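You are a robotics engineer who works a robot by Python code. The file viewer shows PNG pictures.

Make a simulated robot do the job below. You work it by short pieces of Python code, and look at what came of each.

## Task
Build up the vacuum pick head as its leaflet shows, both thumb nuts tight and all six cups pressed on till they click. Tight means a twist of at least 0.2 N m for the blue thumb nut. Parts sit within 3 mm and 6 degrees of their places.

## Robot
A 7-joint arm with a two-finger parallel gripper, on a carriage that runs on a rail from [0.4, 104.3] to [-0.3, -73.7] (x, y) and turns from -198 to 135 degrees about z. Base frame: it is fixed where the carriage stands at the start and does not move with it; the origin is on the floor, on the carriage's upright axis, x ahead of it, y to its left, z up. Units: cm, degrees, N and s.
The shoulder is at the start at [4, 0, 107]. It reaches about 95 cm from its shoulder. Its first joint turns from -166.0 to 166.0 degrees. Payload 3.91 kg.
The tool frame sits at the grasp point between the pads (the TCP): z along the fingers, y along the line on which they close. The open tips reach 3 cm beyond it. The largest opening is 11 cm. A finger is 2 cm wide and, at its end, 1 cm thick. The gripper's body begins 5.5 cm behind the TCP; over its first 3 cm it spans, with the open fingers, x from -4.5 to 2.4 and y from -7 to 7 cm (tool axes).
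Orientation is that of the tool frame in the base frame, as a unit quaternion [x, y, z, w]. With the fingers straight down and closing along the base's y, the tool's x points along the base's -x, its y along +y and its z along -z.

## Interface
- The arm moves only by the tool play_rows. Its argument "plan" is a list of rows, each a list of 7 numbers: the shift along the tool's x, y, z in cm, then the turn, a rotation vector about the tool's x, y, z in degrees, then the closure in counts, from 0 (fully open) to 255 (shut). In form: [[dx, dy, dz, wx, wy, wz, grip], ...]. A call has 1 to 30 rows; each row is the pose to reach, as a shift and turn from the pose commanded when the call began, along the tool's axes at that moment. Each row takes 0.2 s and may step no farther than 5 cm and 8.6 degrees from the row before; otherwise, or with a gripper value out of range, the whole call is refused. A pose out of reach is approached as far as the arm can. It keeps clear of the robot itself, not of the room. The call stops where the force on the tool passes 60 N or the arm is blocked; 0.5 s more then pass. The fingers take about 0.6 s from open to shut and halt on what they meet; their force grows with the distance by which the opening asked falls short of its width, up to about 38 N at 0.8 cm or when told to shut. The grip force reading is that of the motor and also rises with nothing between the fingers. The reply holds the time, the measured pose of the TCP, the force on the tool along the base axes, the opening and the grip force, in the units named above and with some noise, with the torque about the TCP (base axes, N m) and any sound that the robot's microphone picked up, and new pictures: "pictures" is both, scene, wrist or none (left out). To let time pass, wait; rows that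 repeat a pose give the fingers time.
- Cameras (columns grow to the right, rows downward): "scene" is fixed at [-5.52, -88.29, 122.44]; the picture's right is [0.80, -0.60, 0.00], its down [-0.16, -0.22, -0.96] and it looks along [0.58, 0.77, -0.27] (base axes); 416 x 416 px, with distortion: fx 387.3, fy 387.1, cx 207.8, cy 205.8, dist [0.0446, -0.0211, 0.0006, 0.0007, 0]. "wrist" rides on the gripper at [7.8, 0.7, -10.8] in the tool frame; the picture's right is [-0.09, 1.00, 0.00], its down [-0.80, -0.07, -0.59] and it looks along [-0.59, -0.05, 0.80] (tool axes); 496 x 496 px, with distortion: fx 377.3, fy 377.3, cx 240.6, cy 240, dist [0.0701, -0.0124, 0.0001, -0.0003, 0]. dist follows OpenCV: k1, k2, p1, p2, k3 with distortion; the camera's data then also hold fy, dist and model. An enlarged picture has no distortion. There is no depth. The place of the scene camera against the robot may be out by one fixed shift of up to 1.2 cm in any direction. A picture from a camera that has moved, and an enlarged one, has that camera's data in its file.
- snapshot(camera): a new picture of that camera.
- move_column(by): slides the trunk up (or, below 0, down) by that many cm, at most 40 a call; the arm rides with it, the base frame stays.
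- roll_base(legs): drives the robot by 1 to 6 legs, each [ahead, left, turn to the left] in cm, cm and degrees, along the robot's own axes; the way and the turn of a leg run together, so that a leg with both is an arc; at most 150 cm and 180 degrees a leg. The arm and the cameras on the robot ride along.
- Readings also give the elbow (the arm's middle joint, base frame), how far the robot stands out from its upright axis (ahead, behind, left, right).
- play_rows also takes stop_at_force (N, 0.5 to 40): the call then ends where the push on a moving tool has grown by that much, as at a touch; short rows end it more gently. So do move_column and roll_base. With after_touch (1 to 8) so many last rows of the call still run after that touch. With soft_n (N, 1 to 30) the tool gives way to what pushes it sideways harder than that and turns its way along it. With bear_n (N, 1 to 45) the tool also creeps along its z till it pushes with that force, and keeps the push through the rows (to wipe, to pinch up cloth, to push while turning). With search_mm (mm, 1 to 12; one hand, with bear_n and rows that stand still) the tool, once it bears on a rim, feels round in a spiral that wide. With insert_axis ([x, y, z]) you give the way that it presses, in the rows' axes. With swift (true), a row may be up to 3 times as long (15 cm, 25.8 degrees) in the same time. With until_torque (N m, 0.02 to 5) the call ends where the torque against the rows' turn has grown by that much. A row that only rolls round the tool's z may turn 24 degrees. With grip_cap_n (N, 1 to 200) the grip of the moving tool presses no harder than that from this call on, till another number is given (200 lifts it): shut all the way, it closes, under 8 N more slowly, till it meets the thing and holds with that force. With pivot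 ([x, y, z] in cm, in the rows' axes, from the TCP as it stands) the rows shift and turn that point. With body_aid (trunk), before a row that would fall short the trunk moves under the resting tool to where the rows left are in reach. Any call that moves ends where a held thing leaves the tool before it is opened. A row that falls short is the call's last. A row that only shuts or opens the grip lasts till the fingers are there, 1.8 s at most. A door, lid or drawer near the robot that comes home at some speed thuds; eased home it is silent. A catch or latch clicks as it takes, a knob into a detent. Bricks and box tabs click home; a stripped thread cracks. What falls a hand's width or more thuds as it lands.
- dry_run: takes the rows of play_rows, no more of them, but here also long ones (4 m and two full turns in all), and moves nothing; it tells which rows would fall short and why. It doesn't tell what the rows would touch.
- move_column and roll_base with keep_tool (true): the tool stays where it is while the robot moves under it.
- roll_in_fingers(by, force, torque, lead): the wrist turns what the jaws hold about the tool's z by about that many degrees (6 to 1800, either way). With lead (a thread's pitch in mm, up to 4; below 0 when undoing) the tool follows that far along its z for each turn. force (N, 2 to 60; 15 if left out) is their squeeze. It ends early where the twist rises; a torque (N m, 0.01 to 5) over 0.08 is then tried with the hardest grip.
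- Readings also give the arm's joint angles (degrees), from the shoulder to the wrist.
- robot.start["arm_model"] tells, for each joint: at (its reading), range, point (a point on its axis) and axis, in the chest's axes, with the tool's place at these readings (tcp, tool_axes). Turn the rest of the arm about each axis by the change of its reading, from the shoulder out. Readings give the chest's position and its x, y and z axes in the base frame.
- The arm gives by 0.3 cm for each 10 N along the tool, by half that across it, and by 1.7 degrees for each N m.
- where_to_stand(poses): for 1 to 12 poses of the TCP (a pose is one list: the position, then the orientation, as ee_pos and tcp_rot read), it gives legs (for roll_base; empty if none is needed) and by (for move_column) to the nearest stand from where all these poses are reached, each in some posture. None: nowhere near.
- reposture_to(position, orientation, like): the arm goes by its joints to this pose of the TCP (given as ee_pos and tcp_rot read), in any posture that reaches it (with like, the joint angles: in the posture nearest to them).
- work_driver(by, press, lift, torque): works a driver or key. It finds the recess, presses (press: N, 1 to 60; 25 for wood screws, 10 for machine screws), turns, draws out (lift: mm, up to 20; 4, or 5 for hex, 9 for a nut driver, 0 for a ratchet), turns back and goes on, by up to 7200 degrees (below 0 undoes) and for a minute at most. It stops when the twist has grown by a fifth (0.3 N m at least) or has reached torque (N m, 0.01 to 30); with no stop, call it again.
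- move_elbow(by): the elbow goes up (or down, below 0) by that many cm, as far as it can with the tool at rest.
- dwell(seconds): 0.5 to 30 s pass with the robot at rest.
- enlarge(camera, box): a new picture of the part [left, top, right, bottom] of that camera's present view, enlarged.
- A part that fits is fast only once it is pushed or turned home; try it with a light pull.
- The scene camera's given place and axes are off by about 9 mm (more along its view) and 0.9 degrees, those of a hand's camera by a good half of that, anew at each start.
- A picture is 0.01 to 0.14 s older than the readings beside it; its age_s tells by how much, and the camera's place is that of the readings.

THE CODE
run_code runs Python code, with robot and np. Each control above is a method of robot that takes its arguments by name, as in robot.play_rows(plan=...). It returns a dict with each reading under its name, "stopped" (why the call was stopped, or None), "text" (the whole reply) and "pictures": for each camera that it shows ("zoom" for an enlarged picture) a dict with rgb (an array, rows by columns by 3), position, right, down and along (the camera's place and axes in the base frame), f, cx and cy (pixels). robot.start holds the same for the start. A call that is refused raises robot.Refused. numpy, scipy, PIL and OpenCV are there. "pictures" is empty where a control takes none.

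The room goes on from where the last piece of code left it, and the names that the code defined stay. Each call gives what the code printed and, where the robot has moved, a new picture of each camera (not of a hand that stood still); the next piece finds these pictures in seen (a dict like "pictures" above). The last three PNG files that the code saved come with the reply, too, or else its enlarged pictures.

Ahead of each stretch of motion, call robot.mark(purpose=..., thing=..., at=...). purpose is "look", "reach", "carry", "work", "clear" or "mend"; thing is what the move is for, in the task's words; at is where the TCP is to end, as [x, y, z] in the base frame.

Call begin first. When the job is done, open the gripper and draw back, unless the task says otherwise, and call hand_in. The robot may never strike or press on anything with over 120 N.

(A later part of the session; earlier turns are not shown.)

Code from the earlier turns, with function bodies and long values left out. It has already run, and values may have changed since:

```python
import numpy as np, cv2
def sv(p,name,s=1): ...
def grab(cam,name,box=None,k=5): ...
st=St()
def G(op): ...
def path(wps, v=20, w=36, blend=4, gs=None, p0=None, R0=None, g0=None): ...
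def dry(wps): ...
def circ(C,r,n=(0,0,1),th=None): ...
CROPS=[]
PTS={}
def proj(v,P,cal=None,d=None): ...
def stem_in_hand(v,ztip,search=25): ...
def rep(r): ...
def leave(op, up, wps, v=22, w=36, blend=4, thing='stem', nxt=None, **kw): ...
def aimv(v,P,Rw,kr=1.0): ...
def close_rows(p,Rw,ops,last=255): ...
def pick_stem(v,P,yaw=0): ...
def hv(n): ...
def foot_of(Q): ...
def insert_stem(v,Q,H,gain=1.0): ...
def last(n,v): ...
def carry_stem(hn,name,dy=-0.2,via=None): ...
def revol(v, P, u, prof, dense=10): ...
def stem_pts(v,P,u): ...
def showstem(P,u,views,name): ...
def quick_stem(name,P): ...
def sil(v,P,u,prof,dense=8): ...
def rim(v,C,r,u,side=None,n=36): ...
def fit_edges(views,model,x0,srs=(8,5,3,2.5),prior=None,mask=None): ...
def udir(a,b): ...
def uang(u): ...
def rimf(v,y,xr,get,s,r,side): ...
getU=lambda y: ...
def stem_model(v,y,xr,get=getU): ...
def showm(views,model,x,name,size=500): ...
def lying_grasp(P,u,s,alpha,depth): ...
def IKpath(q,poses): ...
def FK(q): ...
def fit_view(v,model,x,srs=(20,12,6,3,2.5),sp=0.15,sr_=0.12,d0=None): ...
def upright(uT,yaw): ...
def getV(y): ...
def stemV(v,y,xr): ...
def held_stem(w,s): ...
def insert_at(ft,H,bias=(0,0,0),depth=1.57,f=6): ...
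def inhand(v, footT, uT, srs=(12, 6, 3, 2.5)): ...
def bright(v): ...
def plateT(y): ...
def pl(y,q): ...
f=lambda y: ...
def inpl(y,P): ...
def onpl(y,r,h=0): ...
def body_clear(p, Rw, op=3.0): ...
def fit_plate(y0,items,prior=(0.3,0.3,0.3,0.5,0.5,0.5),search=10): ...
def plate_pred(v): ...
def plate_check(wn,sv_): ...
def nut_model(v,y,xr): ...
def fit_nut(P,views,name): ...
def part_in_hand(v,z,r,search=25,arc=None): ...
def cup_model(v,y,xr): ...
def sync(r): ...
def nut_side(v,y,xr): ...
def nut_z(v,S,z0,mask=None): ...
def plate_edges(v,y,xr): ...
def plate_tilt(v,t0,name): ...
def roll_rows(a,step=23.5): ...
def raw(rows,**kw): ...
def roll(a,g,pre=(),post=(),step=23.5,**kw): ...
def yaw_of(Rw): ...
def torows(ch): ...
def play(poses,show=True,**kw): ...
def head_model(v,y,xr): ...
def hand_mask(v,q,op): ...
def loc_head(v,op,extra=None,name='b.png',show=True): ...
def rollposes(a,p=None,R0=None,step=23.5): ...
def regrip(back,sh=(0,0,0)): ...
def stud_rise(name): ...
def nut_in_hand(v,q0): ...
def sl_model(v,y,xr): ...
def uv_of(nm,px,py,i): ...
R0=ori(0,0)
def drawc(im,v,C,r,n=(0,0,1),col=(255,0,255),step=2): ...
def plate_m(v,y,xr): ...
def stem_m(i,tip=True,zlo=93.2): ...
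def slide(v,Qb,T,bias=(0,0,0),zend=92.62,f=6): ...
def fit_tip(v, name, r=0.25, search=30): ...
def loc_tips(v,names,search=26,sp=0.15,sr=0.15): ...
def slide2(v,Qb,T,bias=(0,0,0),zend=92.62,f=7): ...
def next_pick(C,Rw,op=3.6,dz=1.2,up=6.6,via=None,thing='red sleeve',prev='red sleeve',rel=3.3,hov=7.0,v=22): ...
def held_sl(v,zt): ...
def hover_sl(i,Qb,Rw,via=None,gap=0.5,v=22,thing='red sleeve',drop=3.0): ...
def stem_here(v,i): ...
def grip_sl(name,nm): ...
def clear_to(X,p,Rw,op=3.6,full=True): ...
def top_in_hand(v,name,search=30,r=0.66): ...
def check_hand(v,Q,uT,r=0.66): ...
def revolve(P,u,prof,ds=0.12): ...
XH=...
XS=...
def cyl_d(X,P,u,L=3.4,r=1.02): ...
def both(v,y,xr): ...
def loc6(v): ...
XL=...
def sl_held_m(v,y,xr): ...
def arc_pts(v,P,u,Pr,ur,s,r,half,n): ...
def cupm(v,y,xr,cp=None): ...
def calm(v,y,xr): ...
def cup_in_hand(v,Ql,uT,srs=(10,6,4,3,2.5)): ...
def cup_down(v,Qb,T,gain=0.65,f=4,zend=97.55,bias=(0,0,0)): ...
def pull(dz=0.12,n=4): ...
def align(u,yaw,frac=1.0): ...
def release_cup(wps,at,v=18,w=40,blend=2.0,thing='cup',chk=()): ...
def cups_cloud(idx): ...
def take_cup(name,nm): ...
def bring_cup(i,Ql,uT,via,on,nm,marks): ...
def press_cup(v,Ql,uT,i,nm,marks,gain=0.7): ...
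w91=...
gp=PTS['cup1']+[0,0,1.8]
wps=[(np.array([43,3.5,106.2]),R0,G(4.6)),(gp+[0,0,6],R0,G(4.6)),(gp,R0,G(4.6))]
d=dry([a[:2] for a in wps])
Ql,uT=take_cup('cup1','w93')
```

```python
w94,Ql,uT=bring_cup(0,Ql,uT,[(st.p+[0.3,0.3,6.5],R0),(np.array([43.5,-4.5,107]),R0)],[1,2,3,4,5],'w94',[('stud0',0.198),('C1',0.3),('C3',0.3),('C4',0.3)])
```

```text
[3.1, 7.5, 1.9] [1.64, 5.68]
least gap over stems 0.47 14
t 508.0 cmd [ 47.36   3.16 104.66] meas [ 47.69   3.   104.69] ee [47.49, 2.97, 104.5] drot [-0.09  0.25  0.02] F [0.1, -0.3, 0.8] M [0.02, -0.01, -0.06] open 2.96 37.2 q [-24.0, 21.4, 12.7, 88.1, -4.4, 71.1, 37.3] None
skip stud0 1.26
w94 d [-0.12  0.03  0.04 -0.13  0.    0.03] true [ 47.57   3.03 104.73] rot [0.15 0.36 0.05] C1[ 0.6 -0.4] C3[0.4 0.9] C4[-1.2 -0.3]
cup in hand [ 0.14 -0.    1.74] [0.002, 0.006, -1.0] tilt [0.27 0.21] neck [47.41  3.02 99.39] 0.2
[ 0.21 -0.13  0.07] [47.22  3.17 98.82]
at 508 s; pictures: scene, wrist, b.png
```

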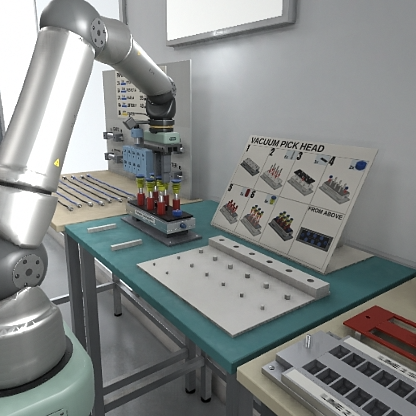

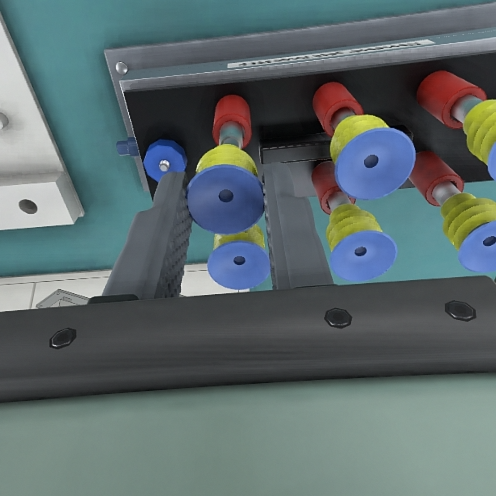

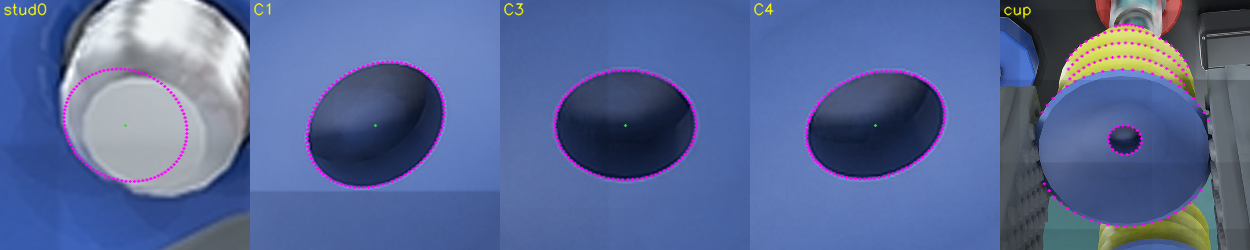

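```python
r=press_cup(w94,Ql,uT,0,'w95',[('stud0',0.198),('C1',0.3),('C4',0.3)],gain=0.75)
```

```text
t 510.3 cmd [ 47.22   3.27 103.22] meas [ 47.42   3.04 103.22] ee [47.4, 3.16, 103.08] drot [-0.08  0.02 -0.05] F [-0.5, 0.3, -2.1] M [0.05, -0.05, -0.01] open 2.96 37.9 q [-24.3, 21.7, 12.7, 90.0, -4.5, 68.8, 37.7] ['heard: snap', "stopped in row 8: the force on the tool changed by as much as was asked; the commanded pose now lies on the row's line, as far along as the tool got"]
corr [-0.14  0.11  0.  ] neck z 97.92318551288787
t 511.1 cmd [ 47.22   3.27 103.34] meas [ 47.41   3.23 103.16] ee [47.37, 3.19, 103.08] drot [-0.08  0.14  0.04] F [1.6, -0.5, -2.5] M [-0.03, -0.15, 0.0] open 2.96 37.5 q [-24.4, 21.7, 12.7, 90.0, -4.7, 68.8, 37.9] ['mean force: [1.55, -0.83, -2.56]']
w95 d [-0.06 -0.03  0.06  0.04 -0.02 -0.09] true [ 47.35   3.2  103.22] rot [ 0.32  0.23 -0.05] stud0[0.1 0. ] C1[ 0.4 -0.3] C4[-0.6  0.3]
cup in hand [ 0.14 -0.    1.74] [0.005, 0.006, -1.0] tilt [-0.05  0.05] neck [47.21  3.21 97.88] 0.19
at 511 s; pictures: scene, wrist, b.png
```

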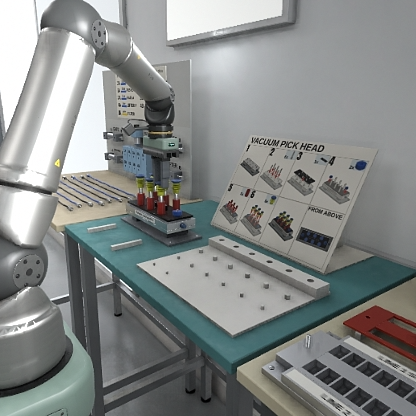

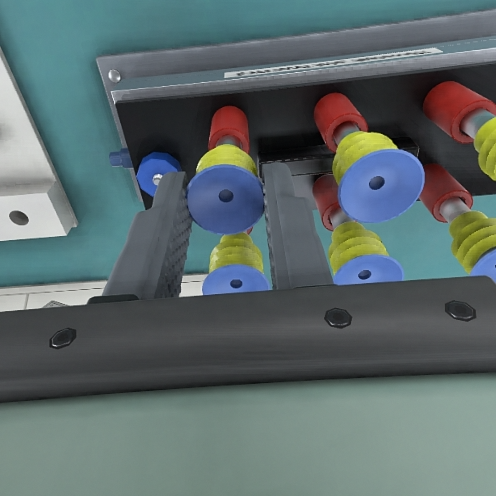

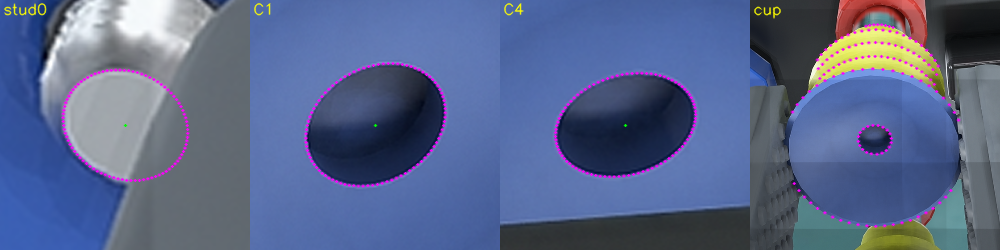

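```python
p=st.p+[0,0,-0.13]; end=np.array([47.5,7.5,118.0])
P=path([(p+[0,0,4.2],st.R,G(4.4)),(end,R0,0)],v=16,blend=2.0,p0=p,g0=G(4.4))
print(min(clear_to(cups_cloud(range(6)),a,r,11*(1-g/255),False).min() for a,r,g in P), dry([(end,R0)]))
robot.mark(purpose='clear',thing='cup',at=list(map(float,end)))
play([(p,st.R,st.g),(p,st.R,G(4.4))],show=False); play(P)
w96=grab('wrist','w96'); s46=grab('scene','s46',box=[60,150,400,350],k=6)
sv(w96.img,'a.png',0.55); sv(s46.img,'b.png',0.65); sv(s46.img[60:700,330:1000],'c.png',1.5)
```

```text
0.5 every row is in reach
t 514.3 cmd [ 47.5   7.5 118. ] meas [ 47.61   7.46 117.87] ee [47.37, 7.51, 117.83] drot [-0.09  0.2  -0.08] F [0.6, -0.1, 0.4] M [-0.01, -0.01, 0.0] open 10.99 0.0 q [-29.4, 25.2, 13.6, 61.4, -5.6, 94.2, 41.3] None
at 514 s; pictures: scene, wrist, a.png, b.png, c.png
```

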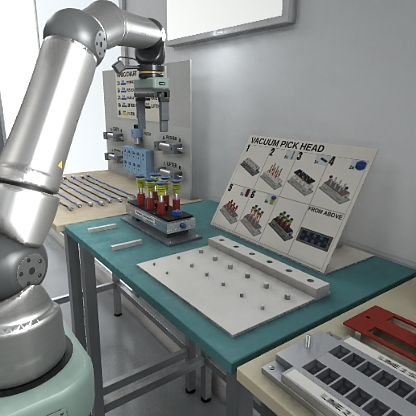

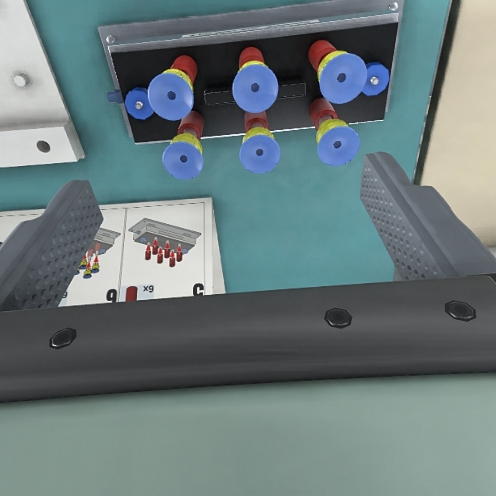

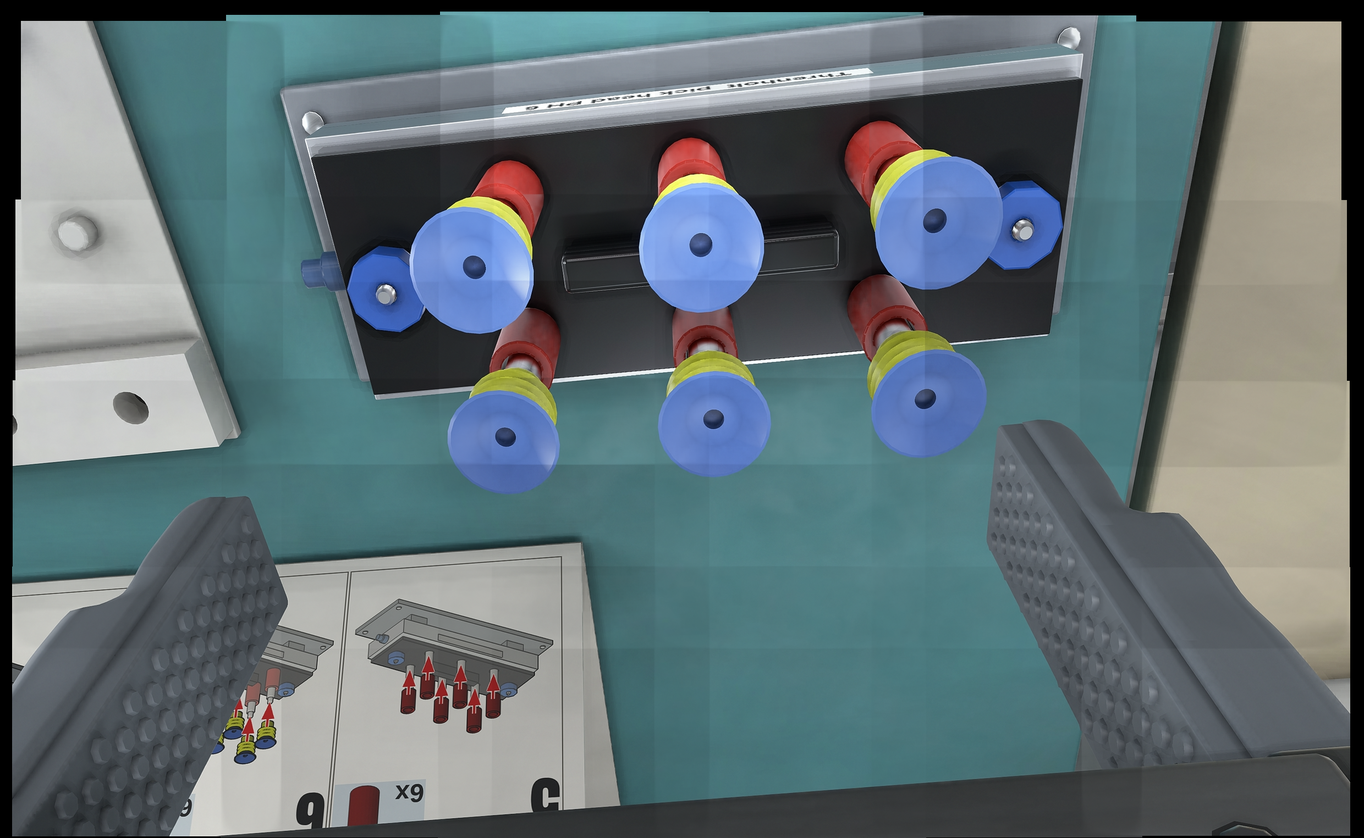

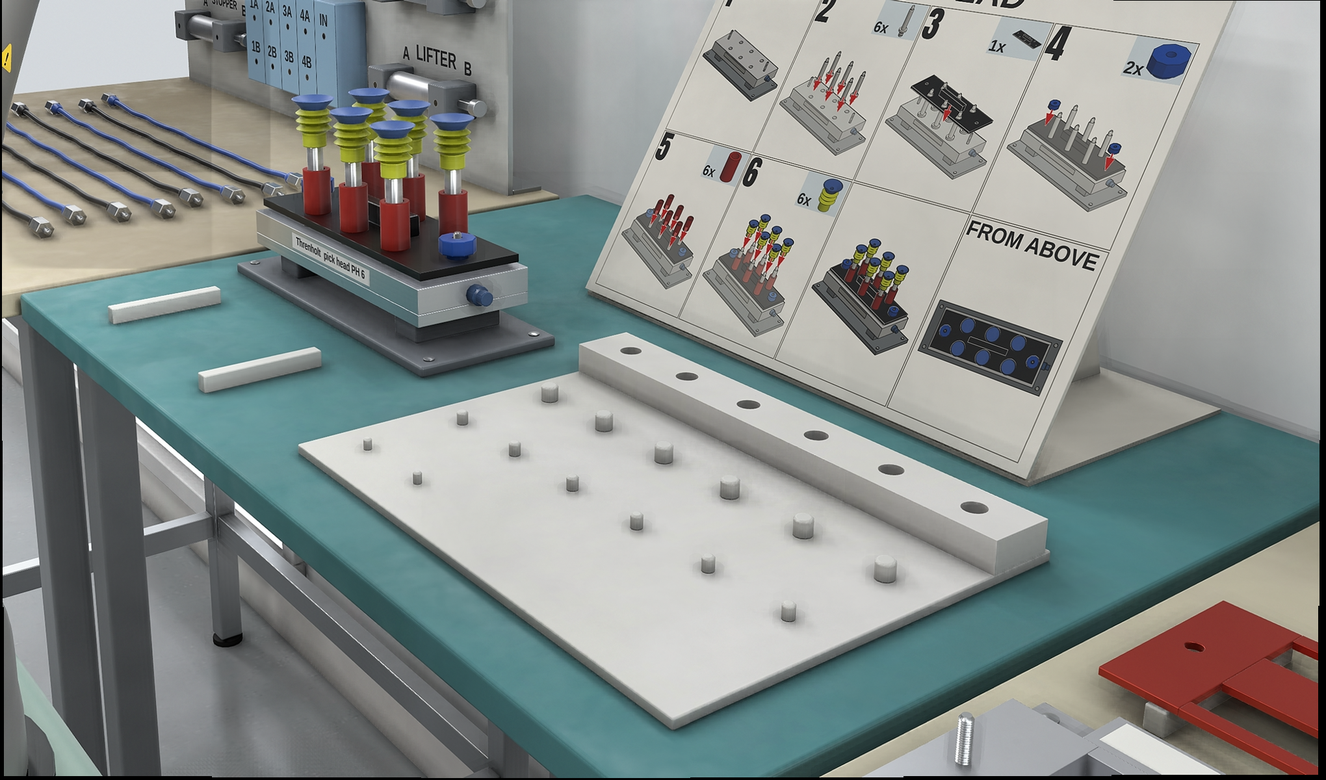

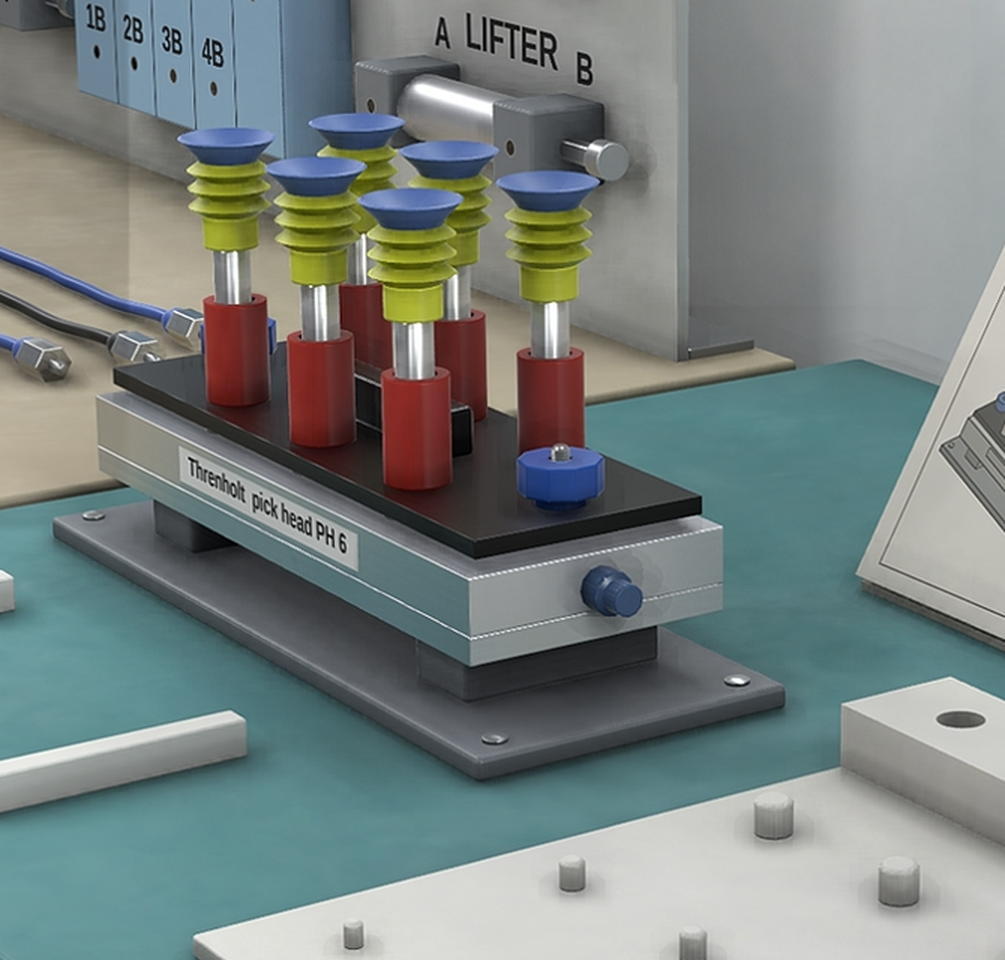

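```python
CROPS.clear(); loc_tips(w96,[('stud0',0.198),('stud1',0.198)]+[('C%d'%i,0.3) for i in range(6)],search=14); CROPS.clear()
for i in range(6):
    y,e=fit_edges([w96,s46],cup_model,np.r_[PTS['T%d'%i][:2],101.49,0,0],srs=(5,4,3,2.5)); print('cup',i,np.round(y,2).tolist(),'off axis',np.round(y[:2]-PTS['H%d'%i][:2],2),round(e,2))
im=s46.img.copy()
for i in range(6):
    for z in (92.54,95.94):
        for q in proj(s46,circ(np.r_[PTS['H%d'%i][:2],z],1.03))[::5]: cv2.circle(im,(int(q[0]*8),int(q[1]*8)),5,(0,255,255),-1,cv2.LINE_AA,3)
a=cv2.resize(im[120:480,420:800],None,fx=2.2,fy=2.2,interpolation=cv2.INTER_CUBIC)
b=cv2.resize(s46.img[350:560,1230:1430],(754,792),interpolation=cv2.INTER_CUBIC)
sv(np.hstack([a,b]),'a.png')
now=robot.snapshot(camera='scene')['pictures']['scene']['rgb']; first=robot.start['pictures']['scene']['rgb']
sv(np.hstack([first,now]),'b.png',1.9)
plate_tilt(s46,0,'c.png')
```

```text
w96 d [-0.09 -0.    0.11  0.09 -0.    0.03] true [ 47.52   7.46 117.98] rot [-0.01  0.19 -0.06] stud0[ 1.2 -0.4] stud1[-0.7  0.3] C0[-1.7  0. ] C1[-0.3 -0.6] C2[1. 0.] C3[1.  1.4] C4[-0.9 -0.9] C5[0.4 0.4]
cup 0 [47.23, 3.18, 101.42, -0.77, 0.04] off axis [-0.    0.03] 0.27
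cup 1 [47.28, 9.15, 101.41, -0.73, -0.34] off axis [ 0.02 -0.01] 0.29
cup 2 [47.28, 15.17, 101.4, -0.77, -0.59] off axis [0.02 0.  ] 0.27
cup 3 [52.04, 3.09, 101.42, -0.79, -0.09] off axis [-0.   -0.04] 0.21
cup 4 [52.11, 9.14, 101.41, -0.76, -0.49] off axis [ 0.05 -0.  ] 0.24
cup 5 [52.11, 15.17, 101.39, -0.7, -0.6] off axis [0.04 0.02] 0.23
plate [49.65, 9.158, 92.527, -0.082, -0.003, -0.639] 0.39
at 514 s; pictures: a.png, b.png, c.png
```

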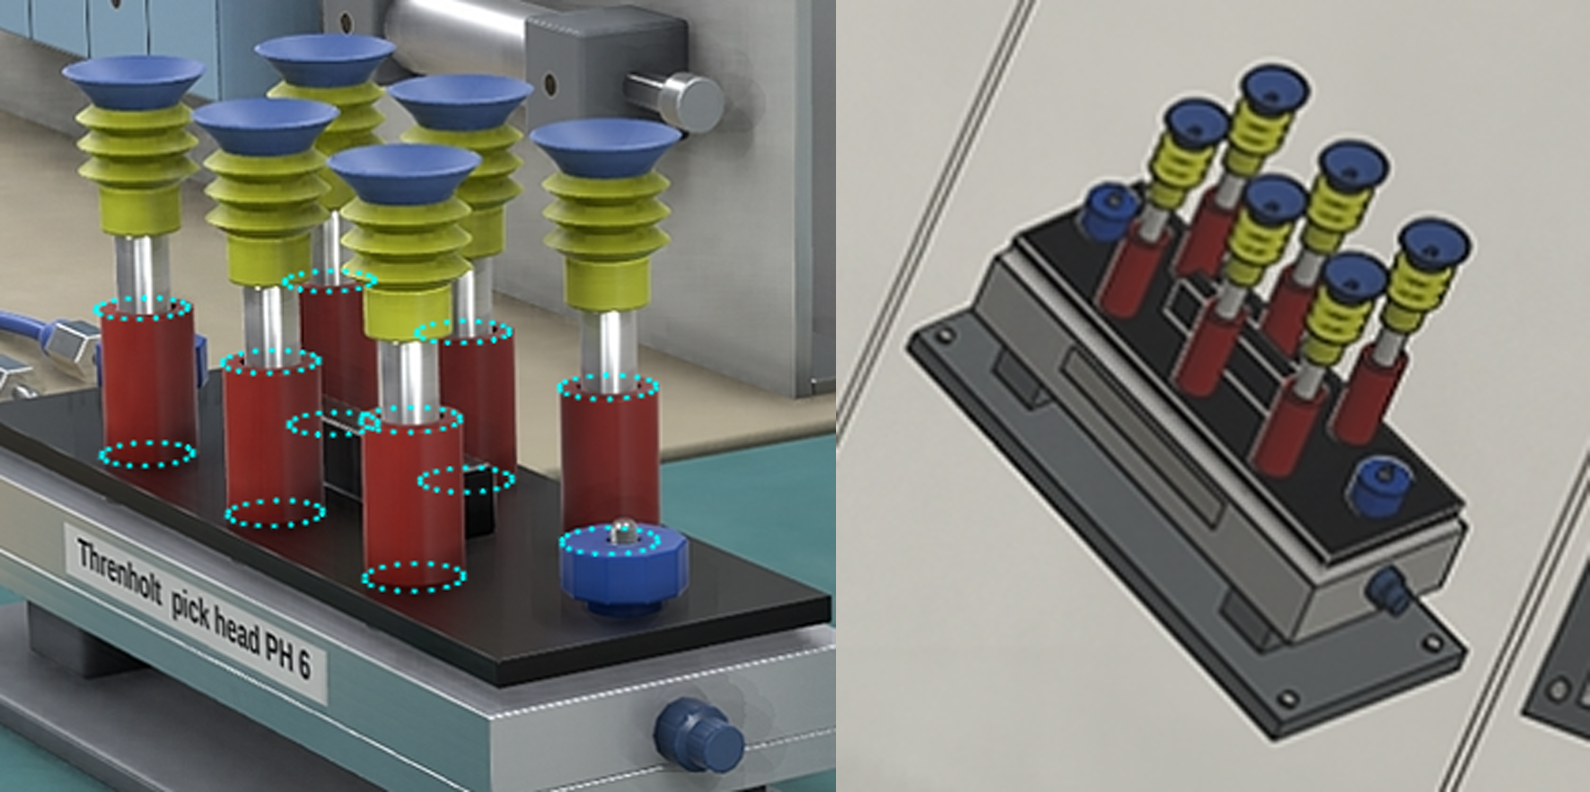

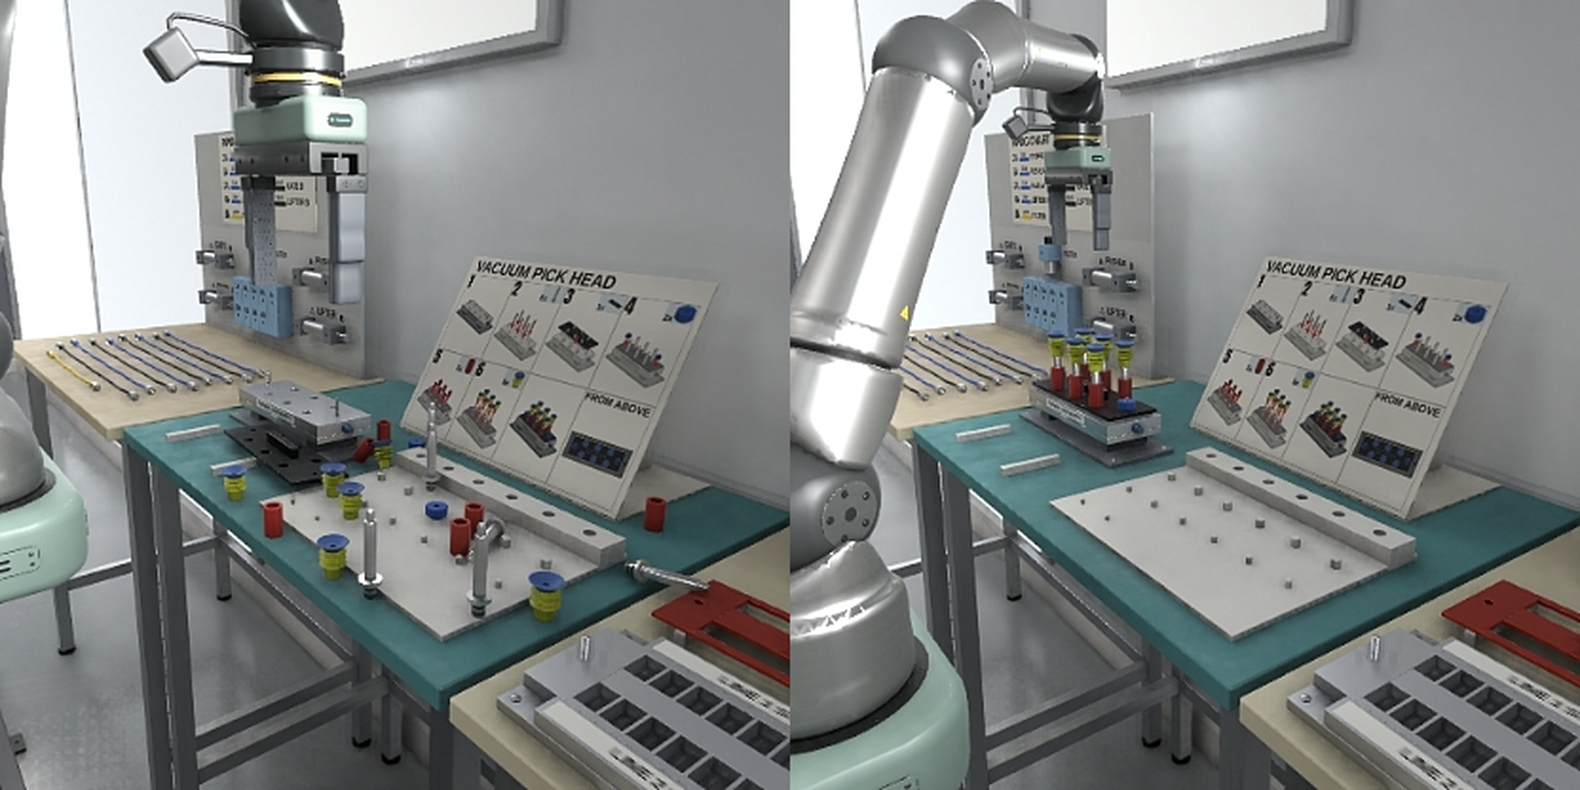

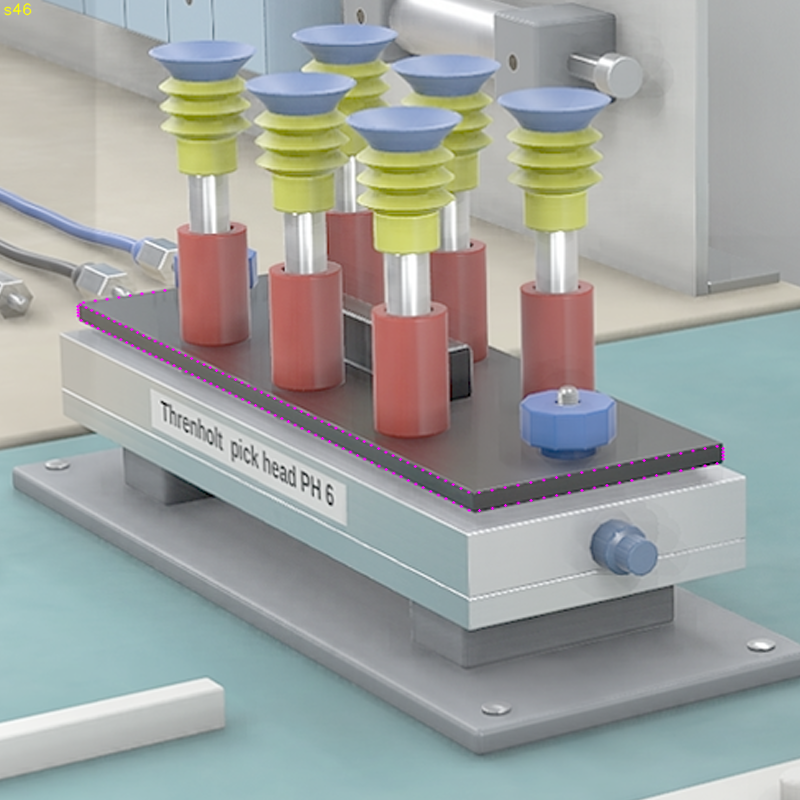

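Request:
hand_in()

```text
Handed in.
```

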